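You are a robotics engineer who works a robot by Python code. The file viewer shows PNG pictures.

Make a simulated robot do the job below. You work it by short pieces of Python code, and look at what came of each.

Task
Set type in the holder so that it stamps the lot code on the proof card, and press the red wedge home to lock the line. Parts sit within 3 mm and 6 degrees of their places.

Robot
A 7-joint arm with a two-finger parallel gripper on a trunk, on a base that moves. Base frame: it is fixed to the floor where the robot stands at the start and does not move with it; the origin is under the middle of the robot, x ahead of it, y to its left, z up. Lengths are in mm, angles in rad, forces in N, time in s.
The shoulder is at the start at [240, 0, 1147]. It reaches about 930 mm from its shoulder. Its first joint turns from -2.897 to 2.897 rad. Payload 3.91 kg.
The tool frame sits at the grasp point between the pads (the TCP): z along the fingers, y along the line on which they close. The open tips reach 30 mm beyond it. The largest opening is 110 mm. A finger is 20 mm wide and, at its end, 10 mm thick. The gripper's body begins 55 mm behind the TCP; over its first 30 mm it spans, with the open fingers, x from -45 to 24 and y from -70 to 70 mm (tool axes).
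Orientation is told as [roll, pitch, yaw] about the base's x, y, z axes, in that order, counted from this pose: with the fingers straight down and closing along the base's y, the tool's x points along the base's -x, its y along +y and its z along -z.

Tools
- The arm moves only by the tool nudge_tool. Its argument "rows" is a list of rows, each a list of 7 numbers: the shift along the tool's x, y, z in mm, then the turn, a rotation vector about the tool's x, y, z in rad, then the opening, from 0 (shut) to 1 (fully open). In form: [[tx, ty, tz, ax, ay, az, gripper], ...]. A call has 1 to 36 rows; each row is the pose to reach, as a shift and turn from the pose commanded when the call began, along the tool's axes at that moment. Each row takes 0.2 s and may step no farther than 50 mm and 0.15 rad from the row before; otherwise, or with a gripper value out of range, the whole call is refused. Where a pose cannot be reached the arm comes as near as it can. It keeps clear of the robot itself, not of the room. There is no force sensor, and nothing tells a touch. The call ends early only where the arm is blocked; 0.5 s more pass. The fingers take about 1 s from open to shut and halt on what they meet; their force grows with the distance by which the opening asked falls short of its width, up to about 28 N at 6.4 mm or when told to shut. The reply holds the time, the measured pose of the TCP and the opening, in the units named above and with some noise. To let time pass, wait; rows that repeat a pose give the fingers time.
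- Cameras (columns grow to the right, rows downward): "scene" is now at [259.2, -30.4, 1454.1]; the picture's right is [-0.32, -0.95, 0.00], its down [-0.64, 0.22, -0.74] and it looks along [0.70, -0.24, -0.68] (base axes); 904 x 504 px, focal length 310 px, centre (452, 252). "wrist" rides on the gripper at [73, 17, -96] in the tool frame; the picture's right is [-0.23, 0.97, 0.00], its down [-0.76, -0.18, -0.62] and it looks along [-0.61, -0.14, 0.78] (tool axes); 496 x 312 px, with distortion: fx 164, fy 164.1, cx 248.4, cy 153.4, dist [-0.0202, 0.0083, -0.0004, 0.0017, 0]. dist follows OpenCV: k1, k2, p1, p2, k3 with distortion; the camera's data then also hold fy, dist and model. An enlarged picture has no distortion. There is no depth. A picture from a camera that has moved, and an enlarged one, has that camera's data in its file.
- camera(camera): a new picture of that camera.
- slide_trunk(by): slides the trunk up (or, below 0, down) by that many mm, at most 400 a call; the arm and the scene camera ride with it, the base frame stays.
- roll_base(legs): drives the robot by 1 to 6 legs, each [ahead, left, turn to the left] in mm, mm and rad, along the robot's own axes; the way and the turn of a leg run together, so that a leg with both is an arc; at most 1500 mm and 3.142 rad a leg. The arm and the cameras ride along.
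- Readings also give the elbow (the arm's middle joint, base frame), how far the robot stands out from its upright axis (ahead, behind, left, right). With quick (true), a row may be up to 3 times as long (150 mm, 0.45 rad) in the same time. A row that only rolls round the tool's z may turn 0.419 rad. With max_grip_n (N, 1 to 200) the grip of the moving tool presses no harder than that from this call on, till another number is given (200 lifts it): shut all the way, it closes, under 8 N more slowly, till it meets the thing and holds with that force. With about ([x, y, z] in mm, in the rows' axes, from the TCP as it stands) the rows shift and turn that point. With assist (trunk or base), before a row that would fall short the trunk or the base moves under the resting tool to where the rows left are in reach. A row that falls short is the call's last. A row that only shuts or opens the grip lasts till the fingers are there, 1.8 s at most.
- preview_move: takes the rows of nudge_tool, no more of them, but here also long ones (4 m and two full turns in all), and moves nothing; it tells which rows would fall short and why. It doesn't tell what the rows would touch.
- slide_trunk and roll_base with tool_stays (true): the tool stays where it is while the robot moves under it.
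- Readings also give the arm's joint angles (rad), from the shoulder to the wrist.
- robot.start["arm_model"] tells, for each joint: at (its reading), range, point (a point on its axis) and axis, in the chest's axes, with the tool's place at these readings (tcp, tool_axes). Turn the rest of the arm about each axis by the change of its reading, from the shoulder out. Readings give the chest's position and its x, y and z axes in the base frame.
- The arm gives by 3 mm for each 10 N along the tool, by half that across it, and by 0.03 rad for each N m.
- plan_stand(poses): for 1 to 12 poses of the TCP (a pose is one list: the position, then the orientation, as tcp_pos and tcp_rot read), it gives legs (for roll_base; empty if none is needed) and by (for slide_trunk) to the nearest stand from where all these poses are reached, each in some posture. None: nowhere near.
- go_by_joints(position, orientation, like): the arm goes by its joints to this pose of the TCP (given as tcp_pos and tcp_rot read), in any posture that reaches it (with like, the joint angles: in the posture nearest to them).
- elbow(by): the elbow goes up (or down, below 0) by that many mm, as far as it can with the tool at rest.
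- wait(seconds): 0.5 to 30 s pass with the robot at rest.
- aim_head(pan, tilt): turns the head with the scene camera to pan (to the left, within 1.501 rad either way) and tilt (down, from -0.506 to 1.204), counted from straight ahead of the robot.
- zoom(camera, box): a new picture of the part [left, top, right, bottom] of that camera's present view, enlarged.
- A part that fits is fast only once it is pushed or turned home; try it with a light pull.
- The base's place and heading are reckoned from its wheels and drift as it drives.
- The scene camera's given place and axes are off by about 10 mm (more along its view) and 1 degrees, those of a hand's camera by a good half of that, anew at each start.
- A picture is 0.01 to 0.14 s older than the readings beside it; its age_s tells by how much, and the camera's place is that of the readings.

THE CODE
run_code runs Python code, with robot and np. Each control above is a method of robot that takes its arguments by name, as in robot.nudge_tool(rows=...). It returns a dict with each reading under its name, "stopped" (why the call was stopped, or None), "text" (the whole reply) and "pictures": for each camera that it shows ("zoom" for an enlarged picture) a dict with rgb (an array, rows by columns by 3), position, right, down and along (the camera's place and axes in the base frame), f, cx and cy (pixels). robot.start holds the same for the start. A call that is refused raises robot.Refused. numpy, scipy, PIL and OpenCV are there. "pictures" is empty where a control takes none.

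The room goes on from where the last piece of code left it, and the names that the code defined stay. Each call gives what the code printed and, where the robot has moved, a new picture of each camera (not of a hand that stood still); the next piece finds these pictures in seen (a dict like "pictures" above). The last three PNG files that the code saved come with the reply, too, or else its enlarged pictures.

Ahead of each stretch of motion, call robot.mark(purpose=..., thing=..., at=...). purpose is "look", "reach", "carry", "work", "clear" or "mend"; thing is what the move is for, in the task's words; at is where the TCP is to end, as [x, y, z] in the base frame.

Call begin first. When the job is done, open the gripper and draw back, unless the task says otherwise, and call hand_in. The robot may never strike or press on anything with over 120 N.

Request:
begin()

```text
The code runs in /workdir/runs/start0.
t: 0.0
tcp_pos: [550.7, 277.9, 1159.6]
tcp_rot: [0.001, -0.001, 0.0]
gripper_width: 110.3
joint angles: [0.269, 1.799, -1.138, 1.922, 1.95, -1.881, 1.763]
elbow: [582.8, -59.9, 1242.3]
trunk travel left (down, up): [-662.0, 20.0]
robot x, y, heading: [-0.4, 0.1, 0.0]
stands out: [649.0, 340.0, 347.0, 340.0]
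chest position: [140.3, 0.9, 1147.5]
chest axes: [[1.0, 0.0, 0.0], [0.0, 1.0, 0.0], [0.0, 0.0, 1.0]]
head pan, tilt: [-0.328, 0.744]
at 0 s; pictures: scene, wrist
```

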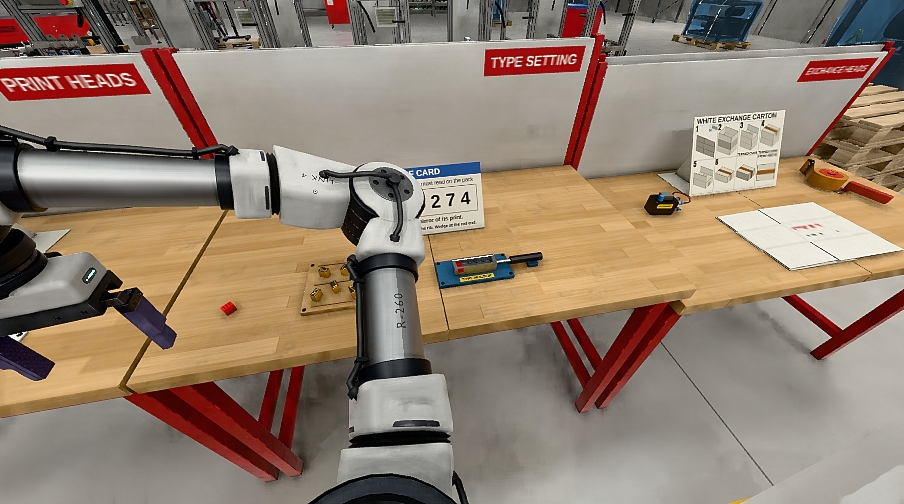

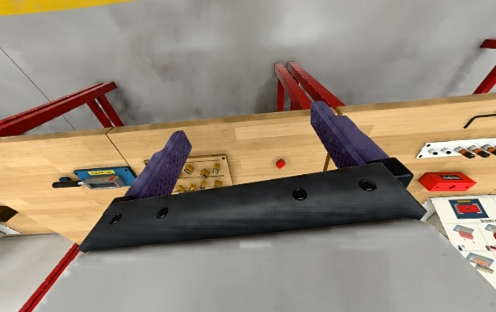

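```python
import json
print(robot.start.keys())
print(robot.start['arm_model'])
for k,v in robot.start['pictures'].items():
    print(k,{a:b for a,b in v.items() if a!='rgb'})
from PIL import Image
def sv(p,n): Image.fromarray(np.asarray(p['rgb']).astype(np.uint8)).save(n)
r=robot.zoom(camera='scene',box=[400,150,520,250]); sv(r['pictures']['zoom'],'a.png'); print(r['text'])
r=robot.zoom(camera='scene',box=[420,230,560,310]); sv(r['pictures']['zoom'],'b.png'); zh=r['pictures']['zoom']
r=robot.zoom(camera='scene',box=[280,245,400,325]); sv(r['pictures']['zoom'],'c.png')
print({a:b for a,b in zh.items() if a!='rgb'},zh['rgb'].shape)
```

```text
dict_keys(['stopped', 'text', 't', 'tcp_pos', 'tcp_rot', 'gripper_width', 'joint angles', 'elbow', 'trunk travel left (down, up)', 'robot x, y, heading', 'stands out', 'chest position', 'chest axes', 'head pan, tilt', 'pictures', 'arm_model'])
{'at': [0.26878, 1.79891, -1.13865, 1.92143, 1.95023, -1.88129, 1.76331], 'range': [[-2.86234, 2.86234], [-1.15192, 2.16421], [-2.56563, 2.56563], [0.03491, 2.56563], [-2.86234, 2.86234], [-2.00713, 2.00713], [-3.00197, 3.00197]], 'point': [[100.0, 0.0, 100.0], [100.0, 0.0, 0.0], [201.4, -27.9, 24.4], [443.4, -61.4, 95.8], [455.4, 48.7, 143.4], [410.9, 277.5, 218.2], [410.8, 277.5, 148.2]], 'axis': [[0.0, 0.0, -1.0], [-0.2656, -0.9641, 0.0], [0.9391, -0.2587, 0.2261], [-0.3092, -0.3492, 0.8846], [-0.1818, 0.9347, 0.3055], [0.9816, 0.191, -0.0002], [-0.0002, -0.0001, -1.0]], 'slides': [False, False, False, False, False, False, False], 'tcp': [410.8, 277.5, 13.2], 'tool_axes': [[-1.0, 0.0004, 0.0002], [0.0004, 1.0, -0.0001], [-0.0002, -0.0001, -1.0]]}
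scene {'position': array([ 259.2,  -30.4, 1454.1]), 'right': array([-0.3231, -0.9464,  0.    ]), 'down': array([-0.6411,  0.2189, -0.7356]), 'along': array([ 0.6961, -0.2377, -0.6775]), 'f': 310.1, 'cx': 452.0, 'cy': 252.0, 'age_s': 0.023}
wrist {'position': array([ 477.6,  294.9, 1256.8]), 'right': array([ 0.2271,  0.9739, -0.0015]), 'down': array([ 0.7619, -0.1767,  0.6231]), 'along': array([ 0.6066, -0.1427, -0.7821]), 'f': 164.0, 'cx': 248.4, 'cy': 153.4, 'fy': 164.1, 'dist': array([-0.0202,  0.0083, -0.0004,  0.0017,  0.    ]), 'model': 'radial', 'age_s': 0.022}
5.04 times; it has an f, cx and cy of its own
{'position': array([ 259.2,  -30.4, 1454.1]), 'right': array([-0.3231, -0.9464,  0.    ]), 'down': array([-0.6411,  0.2189, -0.7356]), 'along': array([ 0.6961, -0.2377, -0.6775]), 'f': 1953.5, 'cx': 212.6, 'cy': 138.6, 'age_s': 0.023} (504, 904, 3)
at 0 s; pictures: a.png, b.png, c.png
```

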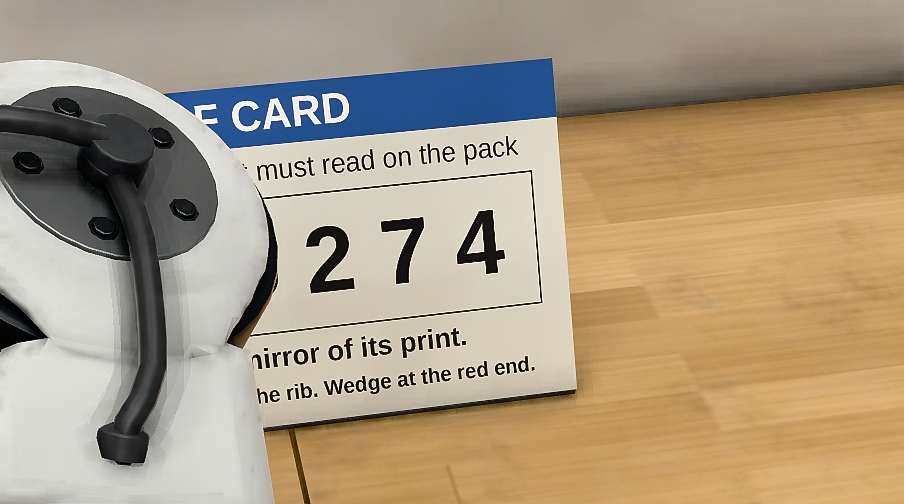

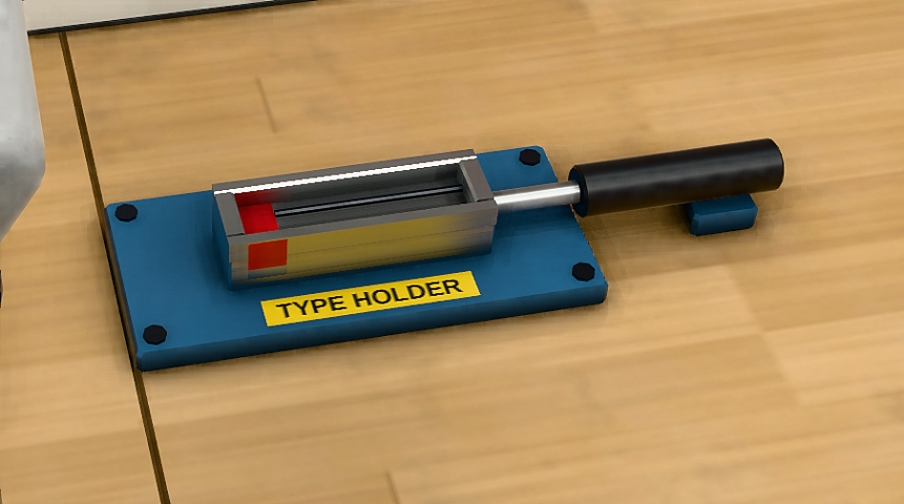

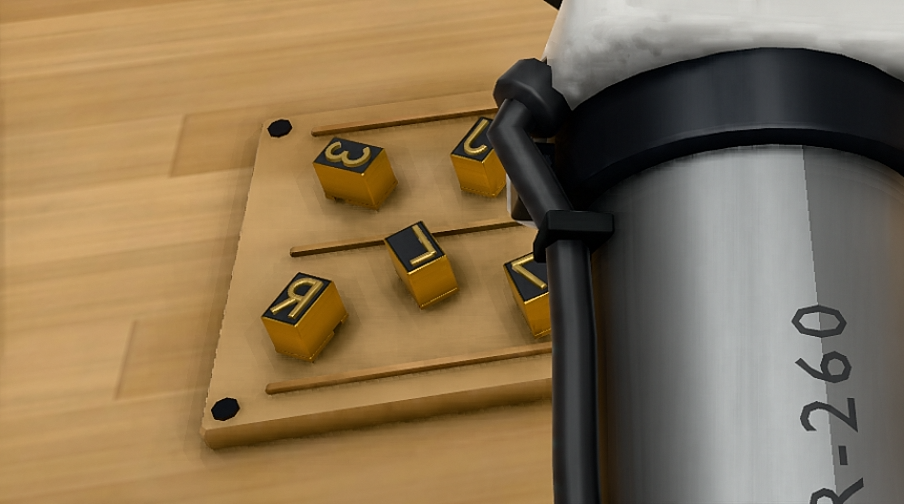

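```python
r=robot.zoom(camera='wrist',box=[160,145,240,200]); sv(r['pictures']['zoom'],'a.png'); zw=r['pictures']['zoom']; print(r['text'])
r=robot.zoom(camera='wrist',box=[60,155,145,205]); sv(r['pictures']['zoom'],'b.png'); zw2=r['pictures']['zoom']
r=robot.zoom(camera='scene',box=[195,285,265,330]); sv(r['pictures']['zoom'],'c.png'); zs3=r['pictures']['zoom']
print({a:b for a,b in zw.items() if a!='rgb'},zw['rgb'].shape)
```

```text
5.62 times; it has an f, cx and cy of its own
{'position': array([ 477.6,  294.9, 1256.8]), 'right': array([ 0.2271,  0.9739, -0.0015]), 'down': array([ 0.7619, -0.1767,  0.6231]), 'along': array([ 0.6066, -0.1427, -0.7821]), 'f': 922.0, 'cx': 522.4, 'cy': 47.4, 'age_s': 0.022} (312, 496, 3)
at 0 s; pictures: a.png, b.png, c.png
```

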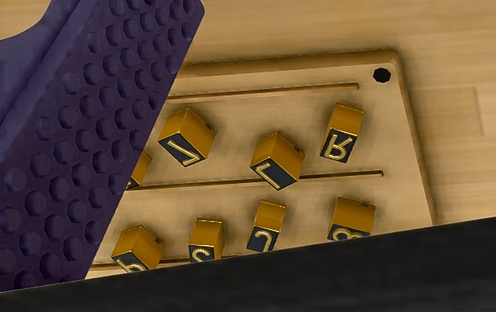

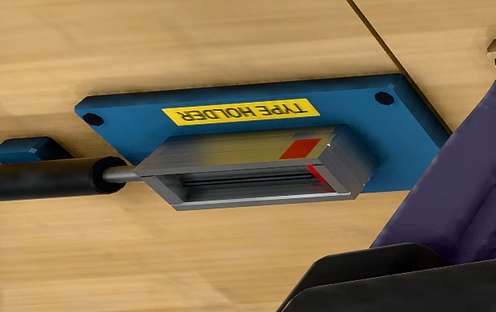

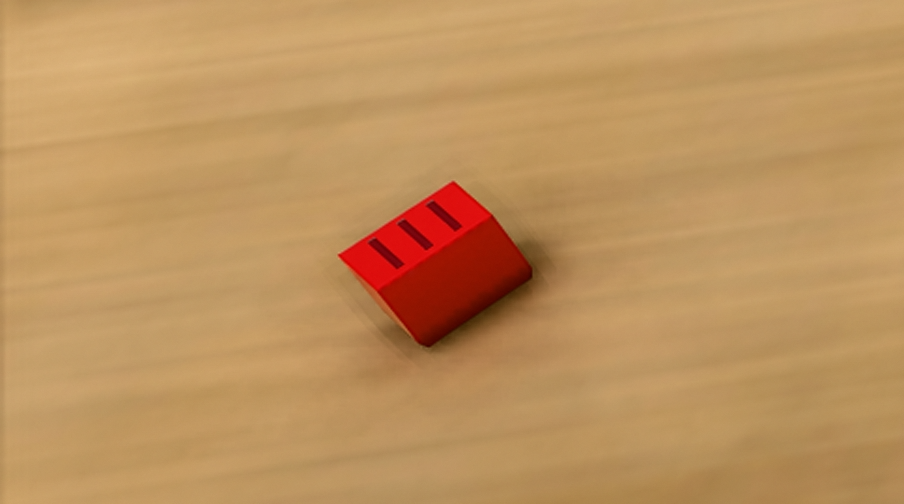

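```python
def ray(p,u,v):
    d=p['along']+p['right']*(u-p['cx'])/p['f']+p['down']*(v-p['cy'])/p.get('fy',p['f'])
    return np.array(p['position'],float), d/np.linalg.norm(d)
def onz(p,u,v,z):
    o,d=ray(p,u,v); return o+d*(z-o[2])/d[2]
def tri(*obs):
    A=np.zeros((3,3));b=np.zeros(3)
    for p,u,v in obs:
        o,d=ray(p,u,v);M=np.eye(3)-np.outer(d,d);A+=M;b+=M@o
    x=np.linalg.solve(A,b)
    e=[np.linalg.norm(np.cross(x-ray(p,u,v)[0],ray(p,u,v)[1])) for p,u,v in obs]
    return x.round(1),np.round(e,1)
def proj(p,X):
    d=np.array(X,float)-p['position'];z=d@p['along']
    return np.array([p['cx']+p['f']*(d@p['right'])/z,p['cy']+p.get('fy',p['f'])*(d@p['down'])/z])
def zoom(cam,box,n=None):
    p=robot.zoom(camera=cam,box=[float(b) for b in box])['pictures']['zoom']
    if n: sv(p,n)
    return p
zt=zoom('scene',[280,245,400,325])
print('tray screw',tri((zt,226,409),(zw,381,75)))
print('R top',tri((zt,297,298),(zw,338,146)))
print('L top',tri((zt,413,247),(zw,274,174)))
print('holder screw near left',tri((zh,154,334),(zw2,384,98)))
print('holder screw near right',tri((zh,583,271),(zw2,93,119)))
zw3=zoom('wrist',[255,145,305,180],'a.png')
print(onz(zs3,416,235,880))
```

```text
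tray screw (array([771.1, 148.3, 881.6]), array([1., 1.]))
R top (array([797.4, 117.8, 902. ]), array([0.7, 0.7]))
L top (array([809.1,  76.2, 902.6]), array([0.5, 0.5]))
holder screw near left (array([ 744.9, -172.3,  884.6]), array([0.6, 0.6]))
holder screw near right (array([ 721.4, -345. ,  885. ]), array([0.4, 0.4]))
[842.99229013 317.21879909 880.        ]
at 0 s; pictures: a.png
```

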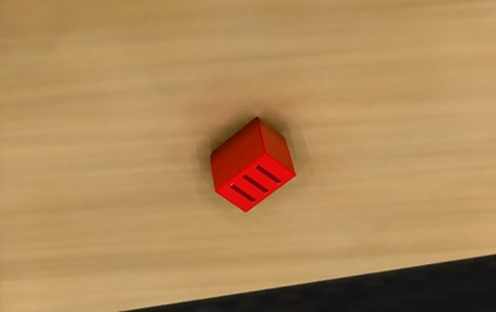

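```python
S=robot.start['pictures']['scene']
print('card br',onz(S,484,228,872),'card b mid',onz(S,432,235,872))
for n,(u,v) in dict(a=(213,185),b=(473,150),c=(496,206),d=(228,237),ia=(234,194),ib=(459,163),ic=(473,202),id=(245,232)).items():
    print(n,onz(zh,u,v,905).round(1))
print(tri((zh,228,237),(zw2,320,162)),tri((zh,496,206),(zw2,133,172)),tri((zh,213,185),(zw2,357,198)),tri((zh,473,150),(zw2,175,210)))
print('wedge',tri((zs3,416,235),(zw3,255,183)))
for a,b in [((338,256),(296,175)),((454,181),(247,212)),((493,216),(216,192)),((380,290),(265,153)),((423,347),(258,117)),((532,270),(211,156))]:
    print(tri((zs3,*a),(zw3,*b)))
r=robot.preview_move(rows=[[-200,-200,120,0,0,0,0.5]])
print(r)
im=Image.fromarray(zh['rgb']).crop((190,130,520,310)).resize((1320,720),Image.LANCZOS); im.save('a.png')
```

```text
card br [ 927.41626875 -360.86397382  872.        ] card b mid [ 946.27833338 -202.75508587  872.        ]
a [ 797.1 -214.3  905. ]
b [ 782.1 -322.4  905. ]
c [ 749.1 -317.5  905. ]
d [ 767.3 -210.3  905. ]
ia [ 789.4 -220.6  905. ]
ib [ 776.8 -313.7  905. ]
ic [ 754.2 -309.7  905. ]
id [ 767.8 -217.6  905. ]
(array([ 761.1, -208.3,  910.6]), array([0.7, 0.7])) (array([ 743.2, -314. ,  911.5]), array([0.1, 0.1])) (array([ 793.9, -213.2,  908. ]), array([0.2, 0.2])) (array([ 776.4, -319.2,  911. ]), array([0., 0.]))
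wedge (array([835.9, 313.4, 885.8]), array([0.9, 0.9]))
(array([835.6, 327.6, 885.4]), array([0.8, 0.8]))
(array([850.2, 309.3, 884.6]), array([0.8, 0.8]))
(array([837.1, 299.8, 885.4]), array([0.6, 0.6]))
(array([823.7, 318.3, 884.9]), array([0.9, 0.9]))
(array([823.5, 318.8, 866.2]), array([0.9, 0.9]))
(array([837.2, 300.4, 866.9]), array([0.8, 0.8]))
{'stopped': None, 'text': 'every row is in reach', 'every row is in reach': '', 'pictures': {}}
at 0 s; pictures: scene, wrist, a.png
```

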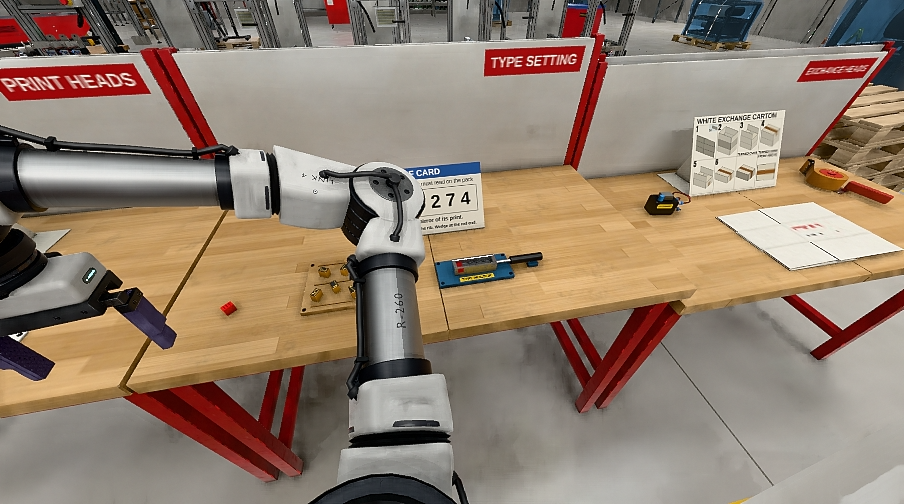

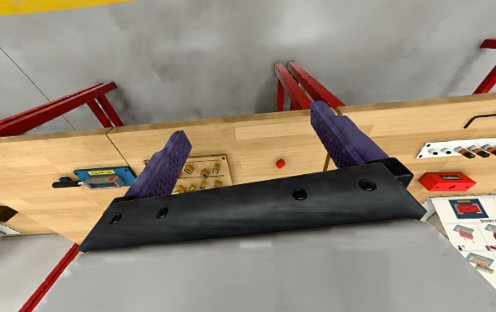

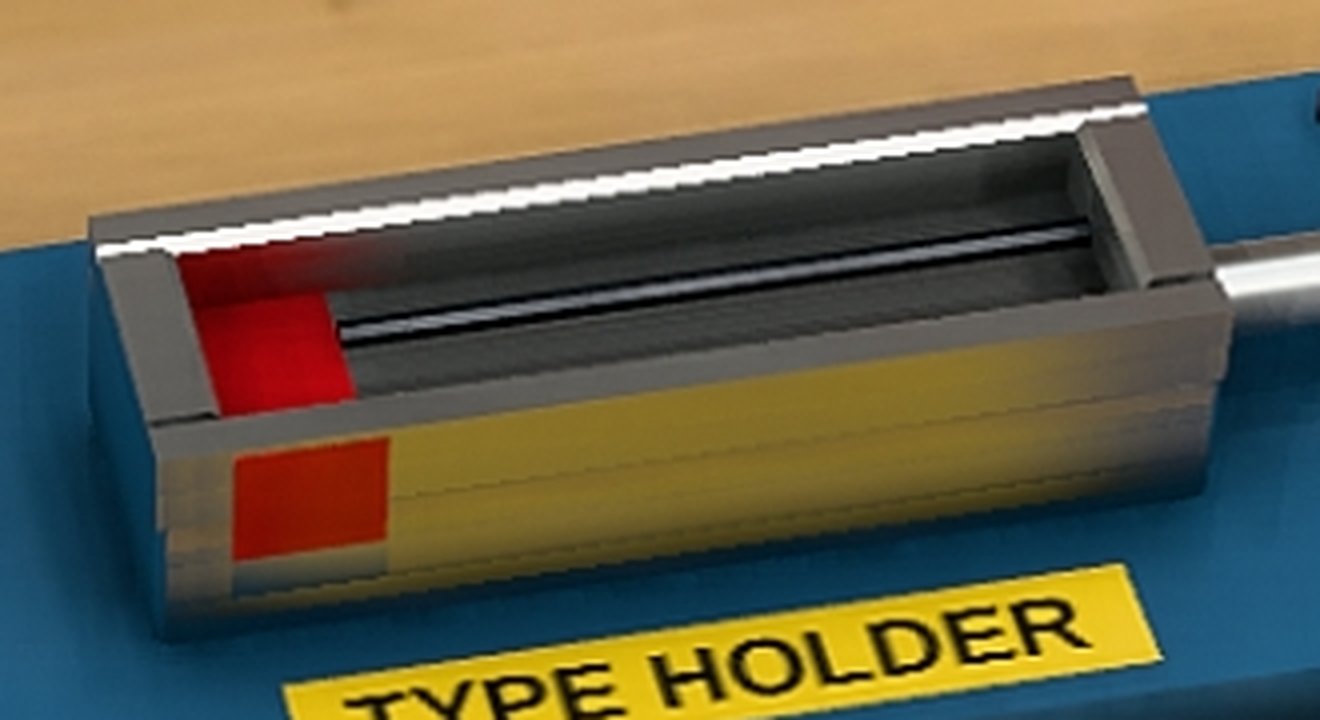

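```python
from scipy.spatial.transform import Rotation as Rot
import cv2
AM=robot.start['arm_model']
P0=np.array(AM['point']);A0=np.array(AM['axis']);A0/=np.linalg.norm(A0,axis=1)[:,None];Q0=np.array(AM['at']);T0=np.array(AM['tcp']);RT0=np.array(AM['tool_axes']).T
RNG=np.array(AM['range'])
CH=np.array([140.3,0.9,1147.5])
def fk(q,ch=CH):
    R=np.eye(3);t=np.zeros(3);pts=[];ax=[]
    for i in range(7):
        pts.append(R@P0[i]+t+ch);ax.append(R@A0[i])
        Ri=Rot.from_rotvec(A0[i]*(q[i]-Q0[i])).as_matrix()
        t=t+R@(P0[i]-Ri@P0[i]);R=R@Ri
    return R@T0+t+ch,R@RT0,np.array(pts),np.array(ax)
RD=np.diag([-1.,1,-1])
def Rof(rpy): return Rot.from_euler('xyz',rpy).as_matrix()@RD
def ik(q,p,R,n=40,ch=CH):
    q=np.array(q,float);p0,R0,_,_=fk(q,ch);rv=Rot.from_matrix(R@R0.T).as_rotvec()
    for k in list(np.linspace(0,1,n))+[1]*4:
        pt=p0+(np.array(p)-p0)*k;Rt=Rot.from_rotvec(rv*k).as_matrix()@R0
        pc,Rc,pts,ax=fk(q,ch)
        J=np.vstack([np.cross(ax,pc-pts).T/1000,ax.T])
        e=np.r_[(pt-pc)/1000,Rot.from_matrix(Rt@Rc.T).as_rotvec()]
        q+=np.linalg.pinv(J)@e
    return q
def draw(q):
    im=S['rgb'].copy();ov=im.copy();p,R,pts,ax=fk(q)
    L=[pts[1],pts[2],pts[3],pts[4],pts[5],pts[6],p-R[:,2]*55]
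    for a,b in zip(L[:-1],L[1:]):
        for k in np.linspace(0,1,20):
            X=a+(b-a)*k;z=(X-S['position'])@S['along'];u=proj(S,X)
            cv2.circle(ov,(int(u[0]),int(u[1])),int(45*310/z),(0,255,0),-1)
    return cv2.addWeighted(im,.55,ov,.45,0)
ims=[]
for p in [(550,278,1160),(770,150,1010),(780,60,980),(700,100,980),(760,-20,1000),(740,-120,1000)]:
    q=ik(Q0,p,RD);print(p,q.round(2),fk(q)[2][3].round());ims.append(draw(q)[100:400,150:650])
Image.fromarray(np.vstack([np.hstack(ims[:2]),np.hstack(ims[2:4]),np.hstack(ims[4:])])).save('a.png')
```

```text
(550, 278, 1160) [ 0.27  1.8  -1.14  1.93  1.95 -1.88  1.77] [ 584.  -61. 1243.]
(770, 150, 1010) [ 0.51  1.56 -1.38  1.59  1.56 -1.76  1.08] [ 571. -145. 1148.]
(780, 60, 980) [ 0.7   1.49 -1.4   1.63  1.5  -1.74  0.93] [ 538. -203. 1125.]
(700, 100, 980) [ 0.73  1.48 -1.41  1.92  1.54 -1.75  1.17] [ 531. -213. 1121.]
(760, -20, 1000) [ 0.88  1.48 -1.34  1.72  1.51 -1.81  0.82] [ 496. -253. 1121.]
(740, -120, 1000) [ 1.08  1.43 -1.3   1.74  1.48 -1.86  0.64] [ 440. -298. 1107.]
at 0 s; pictures: a.png
```

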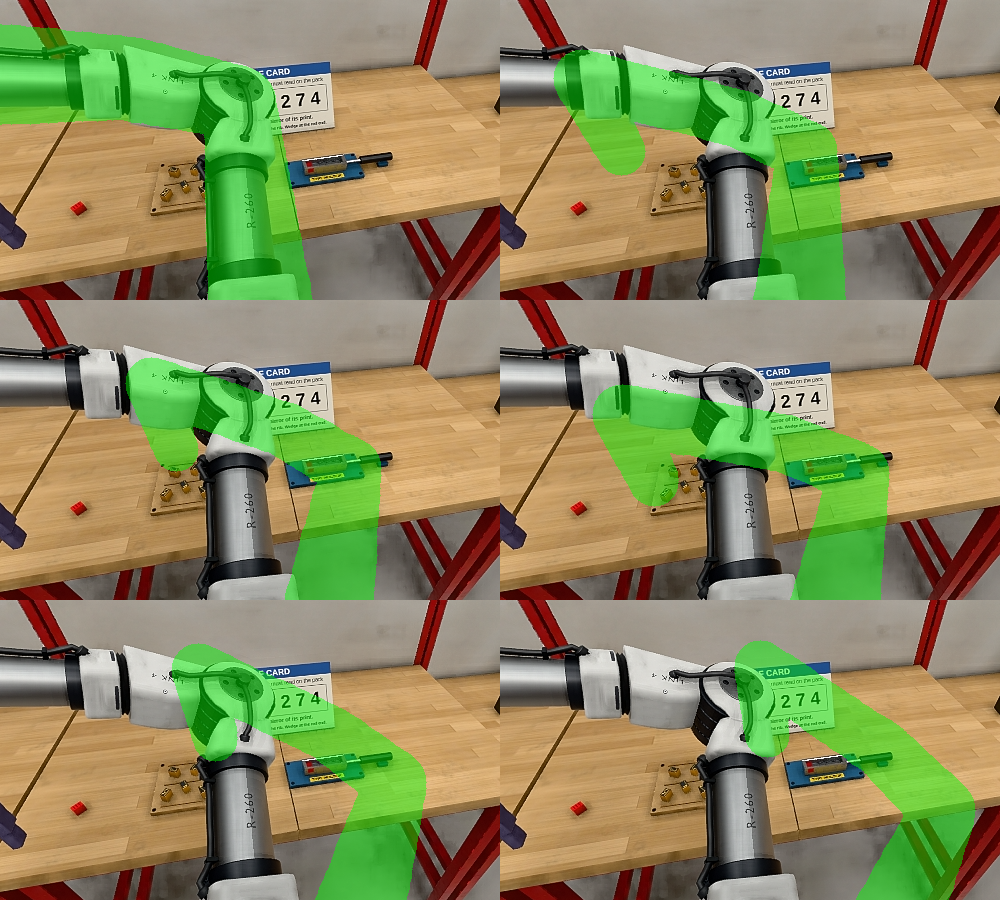

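```python
ims=[]
for p in [(690,170,970),(720,140,960),(740,130,950),(680,120,970),(750,100,950),(660,200,1000)]:
    q=ik(Q0,p,RD);print(p,q.round(2),fk(q)[2][3].round());ims.append(draw(q)[100:400,150:650])
Image.fromarray(np.vstack([np.hstack(ims[:2]),np.hstack(ims[2:4]),np.hstack(ims[4:])])).save('a.png')
for u,v in [(130,393),(400,345),(690,297)]: print('edge',onz(S,u,v,872).round())
```

```text
(690, 170, 970) [ 0.57  1.5  -1.45  1.88  1.54 -1.71  1.3 ] [ 561. -165. 1126.]
(720, 140, 960) [ 0.62  1.48 -1.46  1.81  1.51 -1.7   1.19] [ 553. -178. 1120.]
(740, 130, 950) [ 0.62  1.47 -1.47  1.75  1.49 -1.69  1.12] [ 553. -178. 1116.]
(680, 120, 970) [ 0.71  1.48 -1.43  1.97  1.54 -1.73  1.25] [ 535. -207. 1118.]
(750, 100, 950) [ 0.67  1.47 -1.46  1.74  1.48 -1.7   1.06] [ 543. -194. 1113.]
(660, 200, 1000) [ 0.51  1.54 -1.4   1.93  1.6  -1.74  1.42] [ 571. -145. 1143.]
edge [685. 455. 872.]
edge [621. -39. 872.]
edge [ 523. -722.  872.]
at 0 s; pictures: a.png
```

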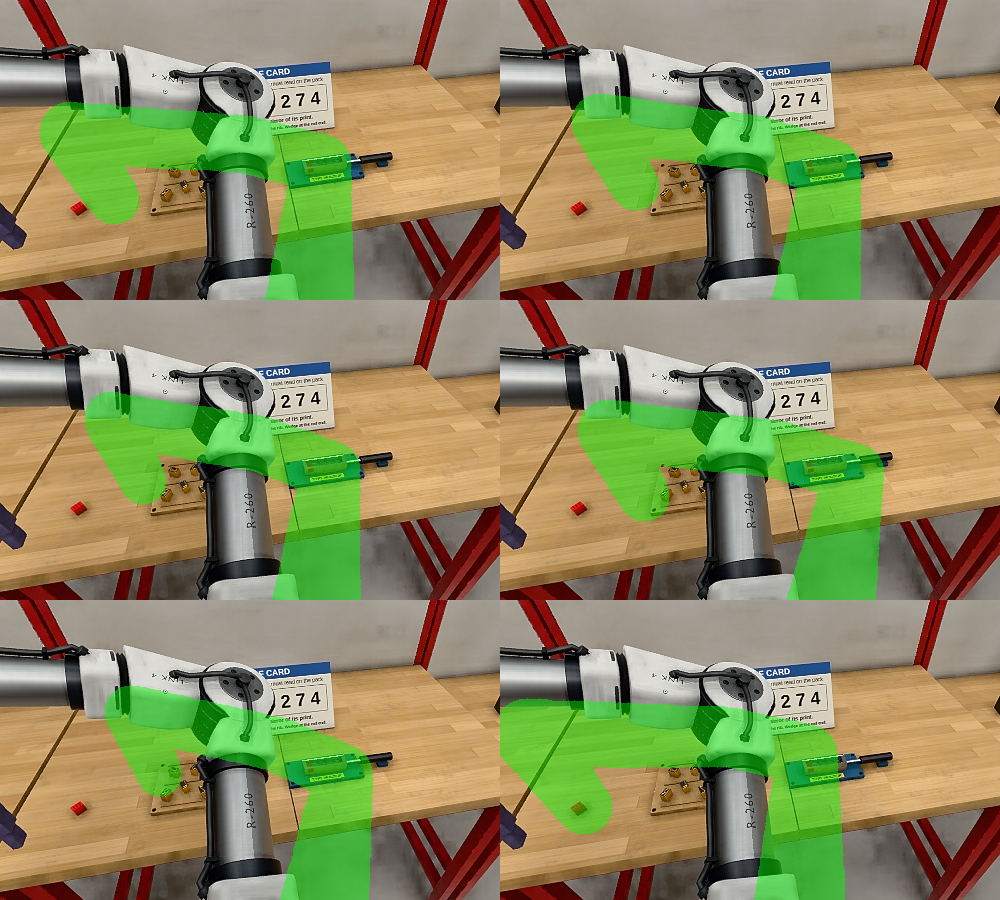

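```python
cmdP=np.array([550.7,277.9,1159.6]);cmdR=RD.copy();cmdG=1.0
LOG=[]
def yawR(deg): return Rof([0,0,np.radians(deg)])
def send(poses,**kw):
    """poses: list of (p,R,g) in base frame"""
    global cmdP,cmdR,cmdG,last
    rows=[list(cmdR.T@(p-cmdP))+list(Rot.from_matrix(cmdR.T@R).as_rotvec())+[float(np.clip(g,0,1))] for p,R,g in poses]
    rows=[[float(x) for x in r] for r in rows]
    r=robot.nudge_tool(rows=rows,**kw)
    cmdP,cmdR,cmdG=np.array(poses[-1][0],float),poses[-1][1].copy(),poses[-1][2]
    last=r;LOG.append((cmdP.copy(),cmdR.copy(),r))
    Rm=Rof(r['tcp_rot'])
    print('t',r['t'],'stopped',r['stopped'],'pos',r['tcp_pos'],'err',(np.array(r['tcp_pos'])-cmdP).round(1),'roterr deg',np.degrees(Rot.from_matrix(Rm@cmdR.T).as_rotvec()).round(2),'w',r['gripper_width'],'q',r['joint angles'],'rows',len(rows))
    if r['stopped']: print(r['text'])
    return r
def line(p1,R1=None,g1=None,step=40,astep=0.13,start=None,nmin=2):
    p0,R0,g0=start if start is not None else (cmdP,cmdR,cmdG)
    p1=np.array(p1,float);R1=R0 if R1 is None else R1;g1=g0 if g1 is None else g1
    rv=Rot.from_matrix(R1@R0.T).as_rotvec()
    n=max(nmin,int(np.ceil(1.3*max(np.linalg.norm(p1-p0)/step,np.linalg.norm(rv)/astep))))
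    out=[]
    for i in range(1,n+1):
        t=i/n;s=0.45*t+0.55*(3*t*t-2*t**3)
        out.append((p0+(p1-p0)*s,Rot.from_rotvec(rv*s).as_matrix()@R0,g0+(g1-g0)*s))
    return out
robot.mark(purpose='reach',thing='type in the tray (reading the proof card on the way in)',at=[720,140,965])
r=send(line([720,140,965]))
print(r['elbow'],r['chest position'])
```

```text
t 2.5 stopped None pos [719.2, 141.1, 964.3] err [-0.8  1.1 -0.7] roterr deg [ 0.06  0.06 -0.  ] w 110.3 q [0.618, 1.6, -1.531, 1.806, 1.611, -1.604, 1.19] rows 10
[555.7, -180.4, 1157.7] [140.1, -0.1, 1143.8]
at 2 s; pictures: scene, wrist
```

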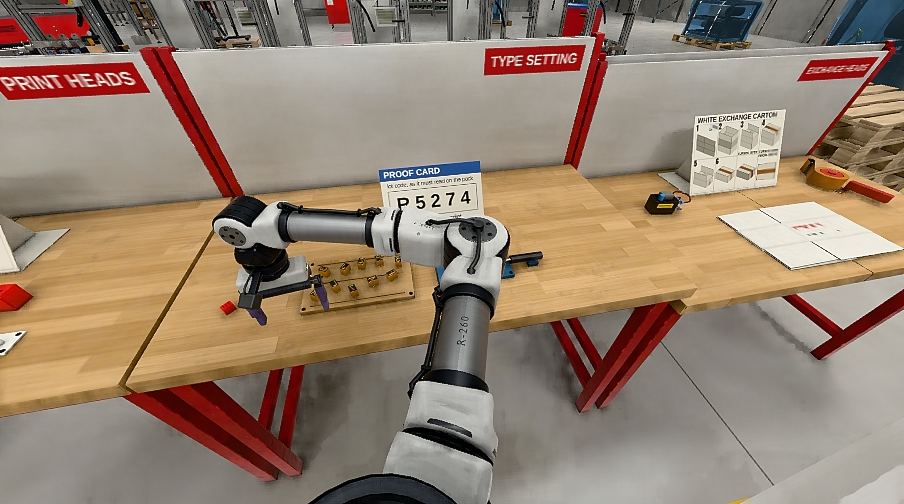

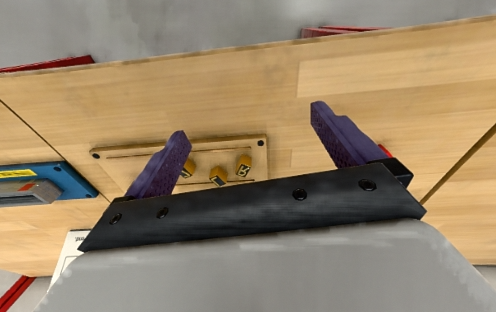

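```python
V1=seen
zc1=zoom('scene',[370,155,495,225],'a.png')
zt1=zoom('scene',[295,245,425,318],'b.png')
zw1=zoom('wrist',[180,130,270,187],'c.png')
zw1h=zoom('wrist',[0,155,100,218])
zw1t=zoom('wrist',[80,130,170,187])
```

```text
at 2 s; pictures: a.png, b.png, c.png
```

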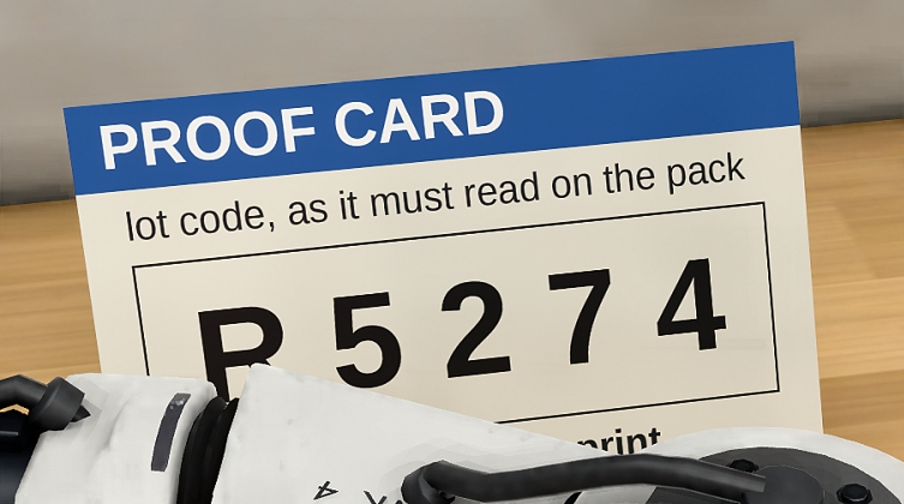

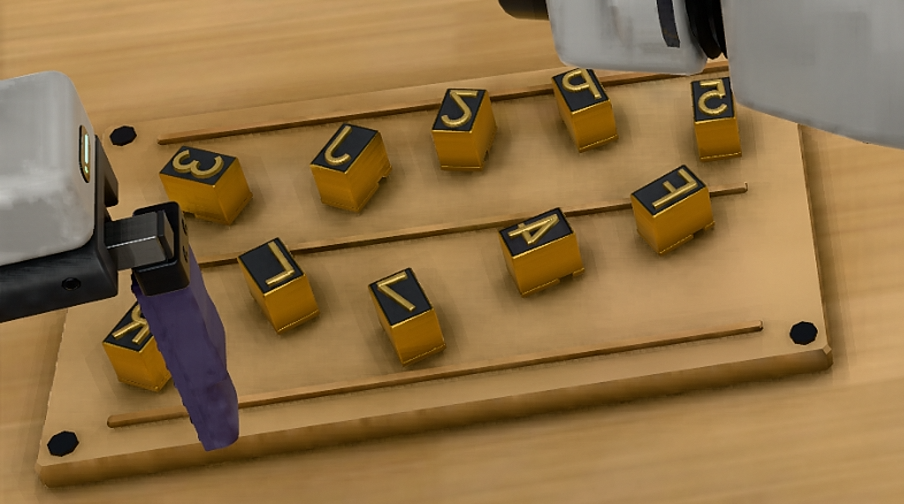

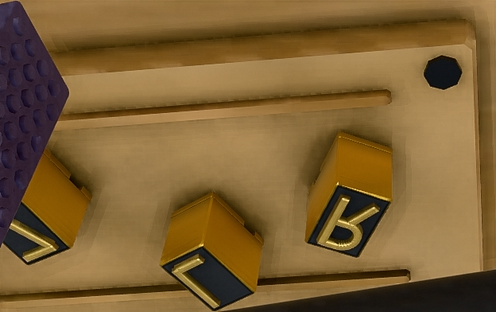

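```python
im=Image.fromarray(zc1['rgb']).crop((170,280,330,410)).resize((960,780),Image.BICUBIC); im.save('a.png')
def rect(p,c,z,half=(60,110),s=6,yaw=0):
    # top view: up = +x (turned by yaw), right = -y
    H,W=int(2*half[0]*s),int(2*half[1]*s)
    a=half[0]-(np.arange(H)+.5)/s;b=half[1]-(np.arange(W)+.5)/s
    A,B=np.meshgrid(a,b,indexing='ij');cy,sy=np.cos(np.radians(yaw)),np.sin(np.radians(yaw))
    X=np.stack([c[0]+A*cy-B*sy,c[1]+A*sy+B*cy,np.full_like(A,z)],-1)-p['position']
    zz=X@p['along'];u=p['cx']+p['f']*(X@p['right'])/zz;v=p['cy']+p['f']*(X@p['down'])/zz
    return cv2.remap(np.asarray(p['rgb']),(u-.5).astype(np.float32),(v-.5).astype(np.float32),cv2.INTER_CUBIC)
Image.fromarray(rect(zt1,(830,20),902,(70,125),6)).save('b.png')
for n,(u,v) in {'3':(199,165),'J':(345,146),'2':(461,109),'P':(581,90),'5':(714,99),'L':(271,266),'7':(400,297),'4':(536,233),'F':(670,190)}.items(): print(n,onz(zt1,u,v,902).round(1))
print('R',tri((zt,297,298),(zw1,348,220)),tri((zw,338,146),(zw1,348,220)))
print('screw',tri((zt1,62,443),(zw1,443,72)),tri((zw,381,75),(zw1,443,72)))
print({a:b for a,b in zt1.items() if a!='rgb'})
```

```text
3 [868.4  97.4 902. ]
J [861.3  47.2 902. ]
2 [867.2   5.2 902. ]
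P [863.1 -38.1 902. ]
5 [842.4 -83.8 902. ]
L [810.2  75.8 902. ]
7 [781.8  35.5 902. ]
4 [796.3 -12.  902. ]
F [801.7 -59.8 902. ]
R (array([792.7, 116.4, 907.4]), array([0.3, 0.3])) (array([807.4, 112.1, 890.6]), array([0.5, 0.5]))
screw (array([765.2, 145.7, 891.2]), array([0.8, 0.8])) (array([781. , 143.7, 868.6]), array([0.8, 0.8]))
{'position': array([ 259.3,  -30.5, 1451.6]), 'right': array([-3.231e-01, -9.464e-01, -1.000e-04]), 'down': array([-0.6412,  0.2189, -0.7355]), 'along': array([ 0.6961, -0.2376, -0.6775]), 'f': 2140.9, 'cx': 1087.2, 'cy': 48.3, 'age_s': 0.034}
at 2 s; pictures: a.png, b.png
```

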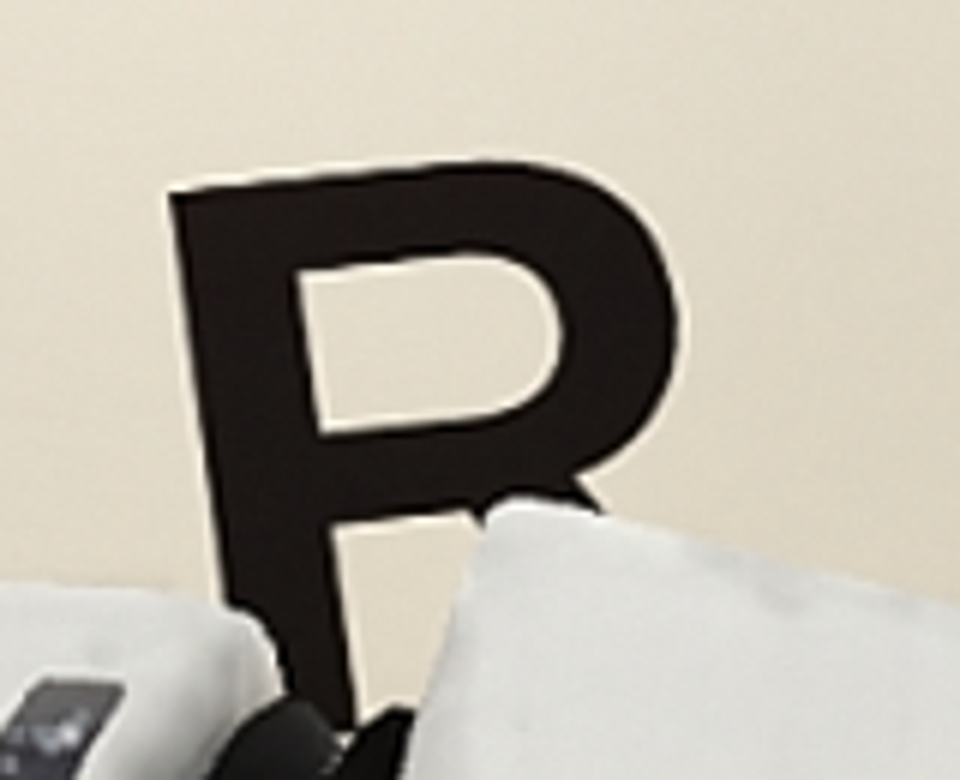

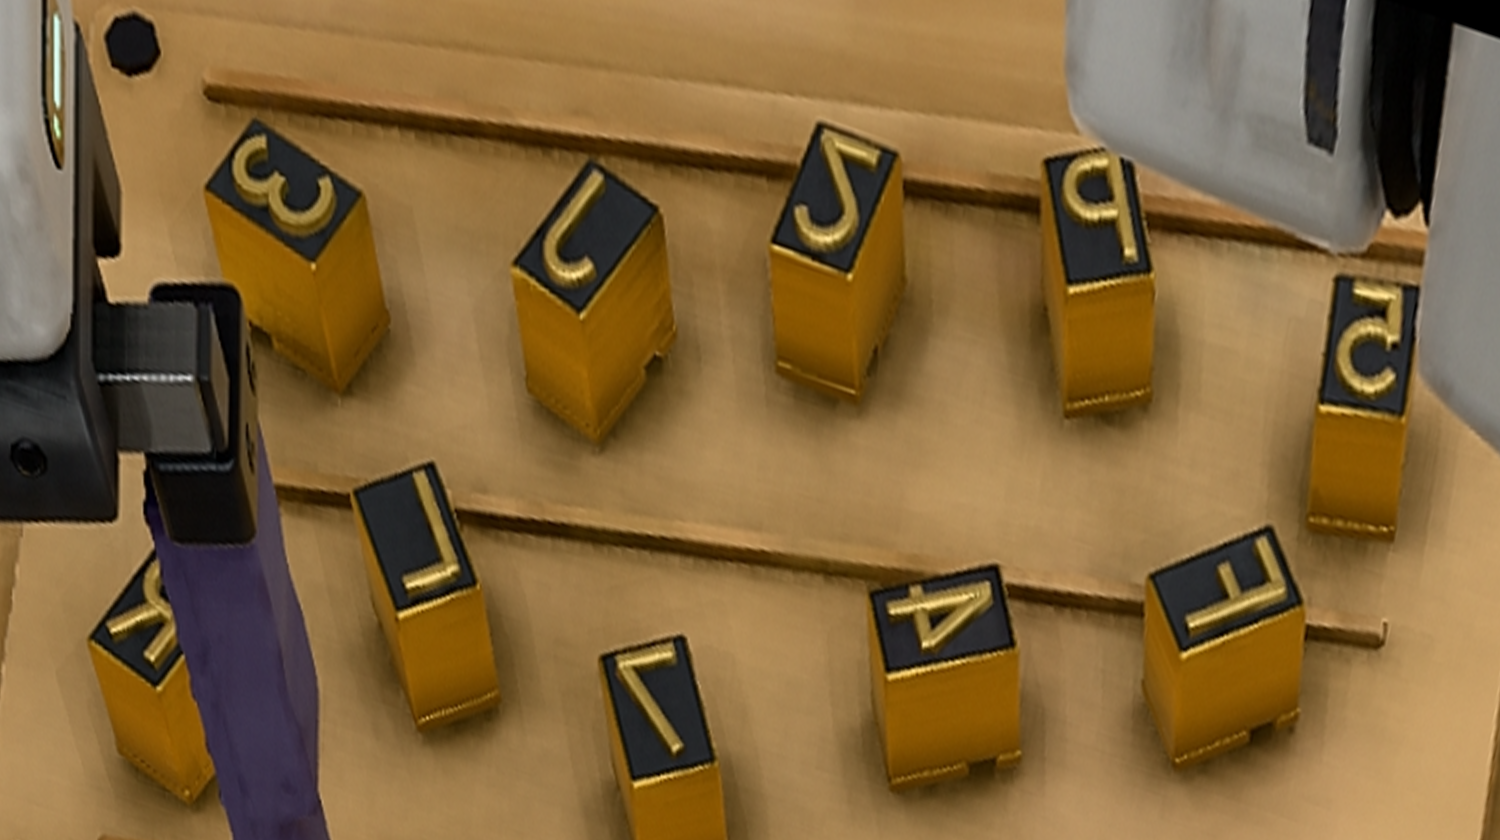

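```python
zfL=zoom('wrist',[130,120,214,173]); zfR=zoom('wrist',[290,92,374,145])
def up(p,box=None,s=2):
    im=Image.fromarray(np.asarray(p['rgb']))
    if box: im=im.crop(box)
    return im.resize((im.width*s,im.height*s),Image.BICUBIC)
def gam(im,g=0.6): return Image.fromarray((255*(np.asarray(im)/255.)**g).astype(np.uint8))
gam(up(zfL)).save('a.png');gam(up(zfR)).save('b.png');up(zw1h).save('c.png')
```

```text
at 2 s; pictures: a.png, b.png, c.png
```

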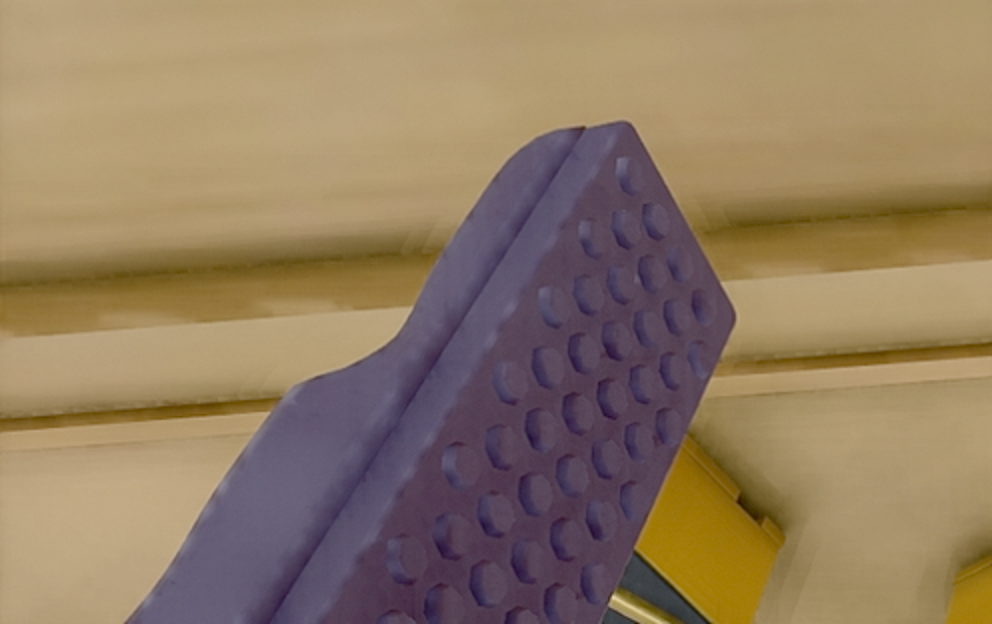

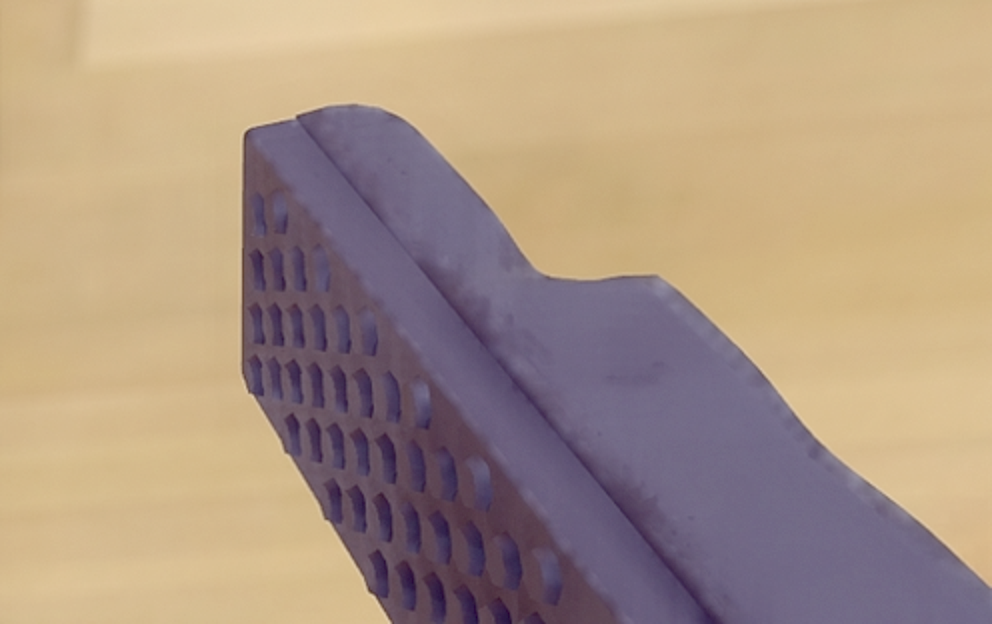

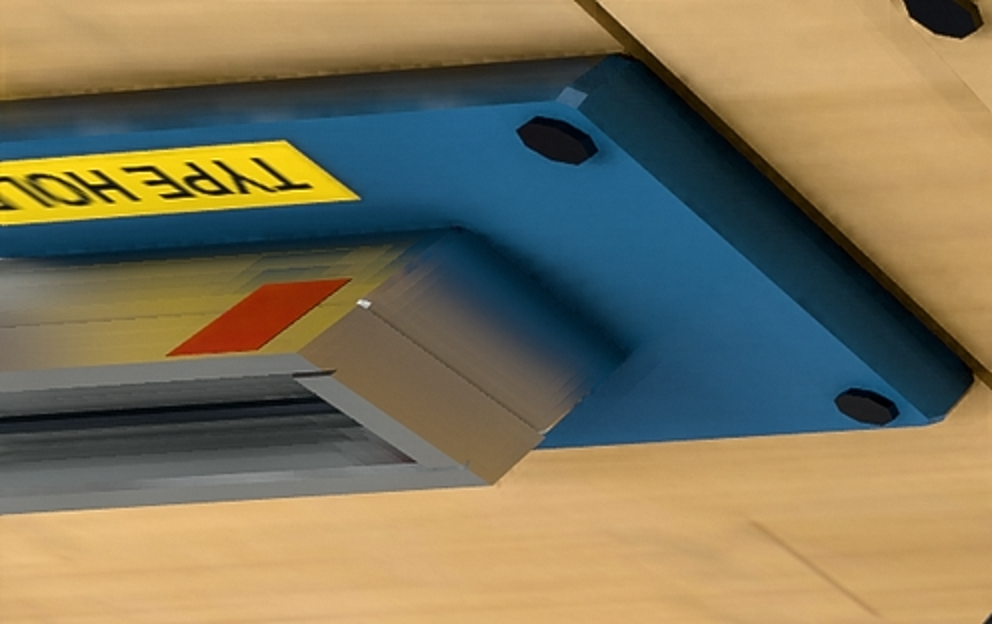

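```python
def camR(p): 
    M=np.array([p['right'],p['down'],p['along']],float).T
    U,_,Vt=np.linalg.svd(M);return U@Vt
for r_,p in [(robot.start,zw),(last,zw1),(last,last['pictures'].get('wrist',zw1))]:
    Rt=Rof(r_['tcp_rot']);print((Rt.T@(p['position']-np.array(r_['tcp_pos']))).round(2),(Rt.T@camR(p)).T.round(4).tolist())
Rt=Rof(last['tcp_rot']);Pt=np.array(last['tcp_pos'])
for p,u,v,y in [(zfL,313.5,60,-55),(zfL,369,159,-55),(zfR,122.5,65,55),(zfR,121.5,192.5,55)]:
    o,d=ray(p,u,v);o=Rt.T@(o-Pt);d=Rt.T@d
    print((o+d*(y-o[1])/d[1]).round(1),(o+d*(30-o[2])/d[2]).round(1))
print(last['text'])
def grid(p,box,s,name,g=1,stepg=10):
    from PIL import ImageDraw
    im=gam(up(p,box,s),g);d=ImageDraw.Draw(im)
    for x in range((box[0]//stepg+1)*stepg,box[2],stepg):
        d.line([((x-box[0])*s,0),((x-box[0])*s,6)],fill=(0,255,255)); 
        if x%(2*stepg)==0:d.text(((x-box[0])*s-8,8),str(x),fill=(0,255,255))
    for y in range((box[1]//stepg+1)*stepg,box[3],stepg):
        d.line([(0,(y-box[1])*s),(6,(y-box[1])*s)],fill=(0,255,255))
        if y%(2*stepg)==0:d.text((8,(y-box[1])*s-5),str(y),fill=(0,255,255))
    im.save(name)
up(zw1t).save('a.png');up(zw).save('b.png');up(zw2).save('c.png')
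```

```text
[ 73.    17.1  -97.26] [[-0.2271, 0.9739, 0.0027], [-0.7625, -0.1761, -0.6225], [-0.6058, -0.1435, 0.7826]]
[ 72.1   16.5  -96.71] [[-0.2273, 0.9738, 0.0022], [-0.7617, -0.1763, -0.6235], [-0.6068, -0.1434, 0.7818]]
[ 72.1   16.5  -96.71] [[-0.2273, 0.9738, 0.0022], [-0.7617, -0.1763, -0.6235], [-0.6068, -0.1434, 0.7818]]
[ 15.  -55.   25.4] [ 12.8 -57.7  30. ]
[ -3.7 -55.   25.5] [ -6.5 -57.6  30. ]
[ 9.5 55.  36.5] [12.6 53.1 30. ]
[-11.6  55.   36.7] [-7.4 53.1 30. ]
t: 2.5
tcp_pos: [719.2, 141.1, 964.3]
tcp_rot: [0.001, 0.001, 0.0]
gripper_width: 110.3
joint angles: [0.618, 1.6, -1.531, 1.806, 1.611, -1.604, 1.19]
elbow: [555.7, -180.4, 1157.7]
joints allow a turn about the tool's z of: [1.745, -4.189]
trunk travel left (down, up): [-662.0, 20.0]
robot x, y, heading: [-0.4, 0.1, 0.0]
stands out: [767.0, 340.0, 340.0, 340.0]
chest position: [140.1, -0.1, 1143.8]
chest axes: [[1.0, 0.0, 0.0], [0.0, 1.0, 0.0001], [0.0, -0.0001, 1.0]]
head pan, tilt: [-0.328, 0.744]
at 2 s; pictures: a.png, b.png, c.png
```

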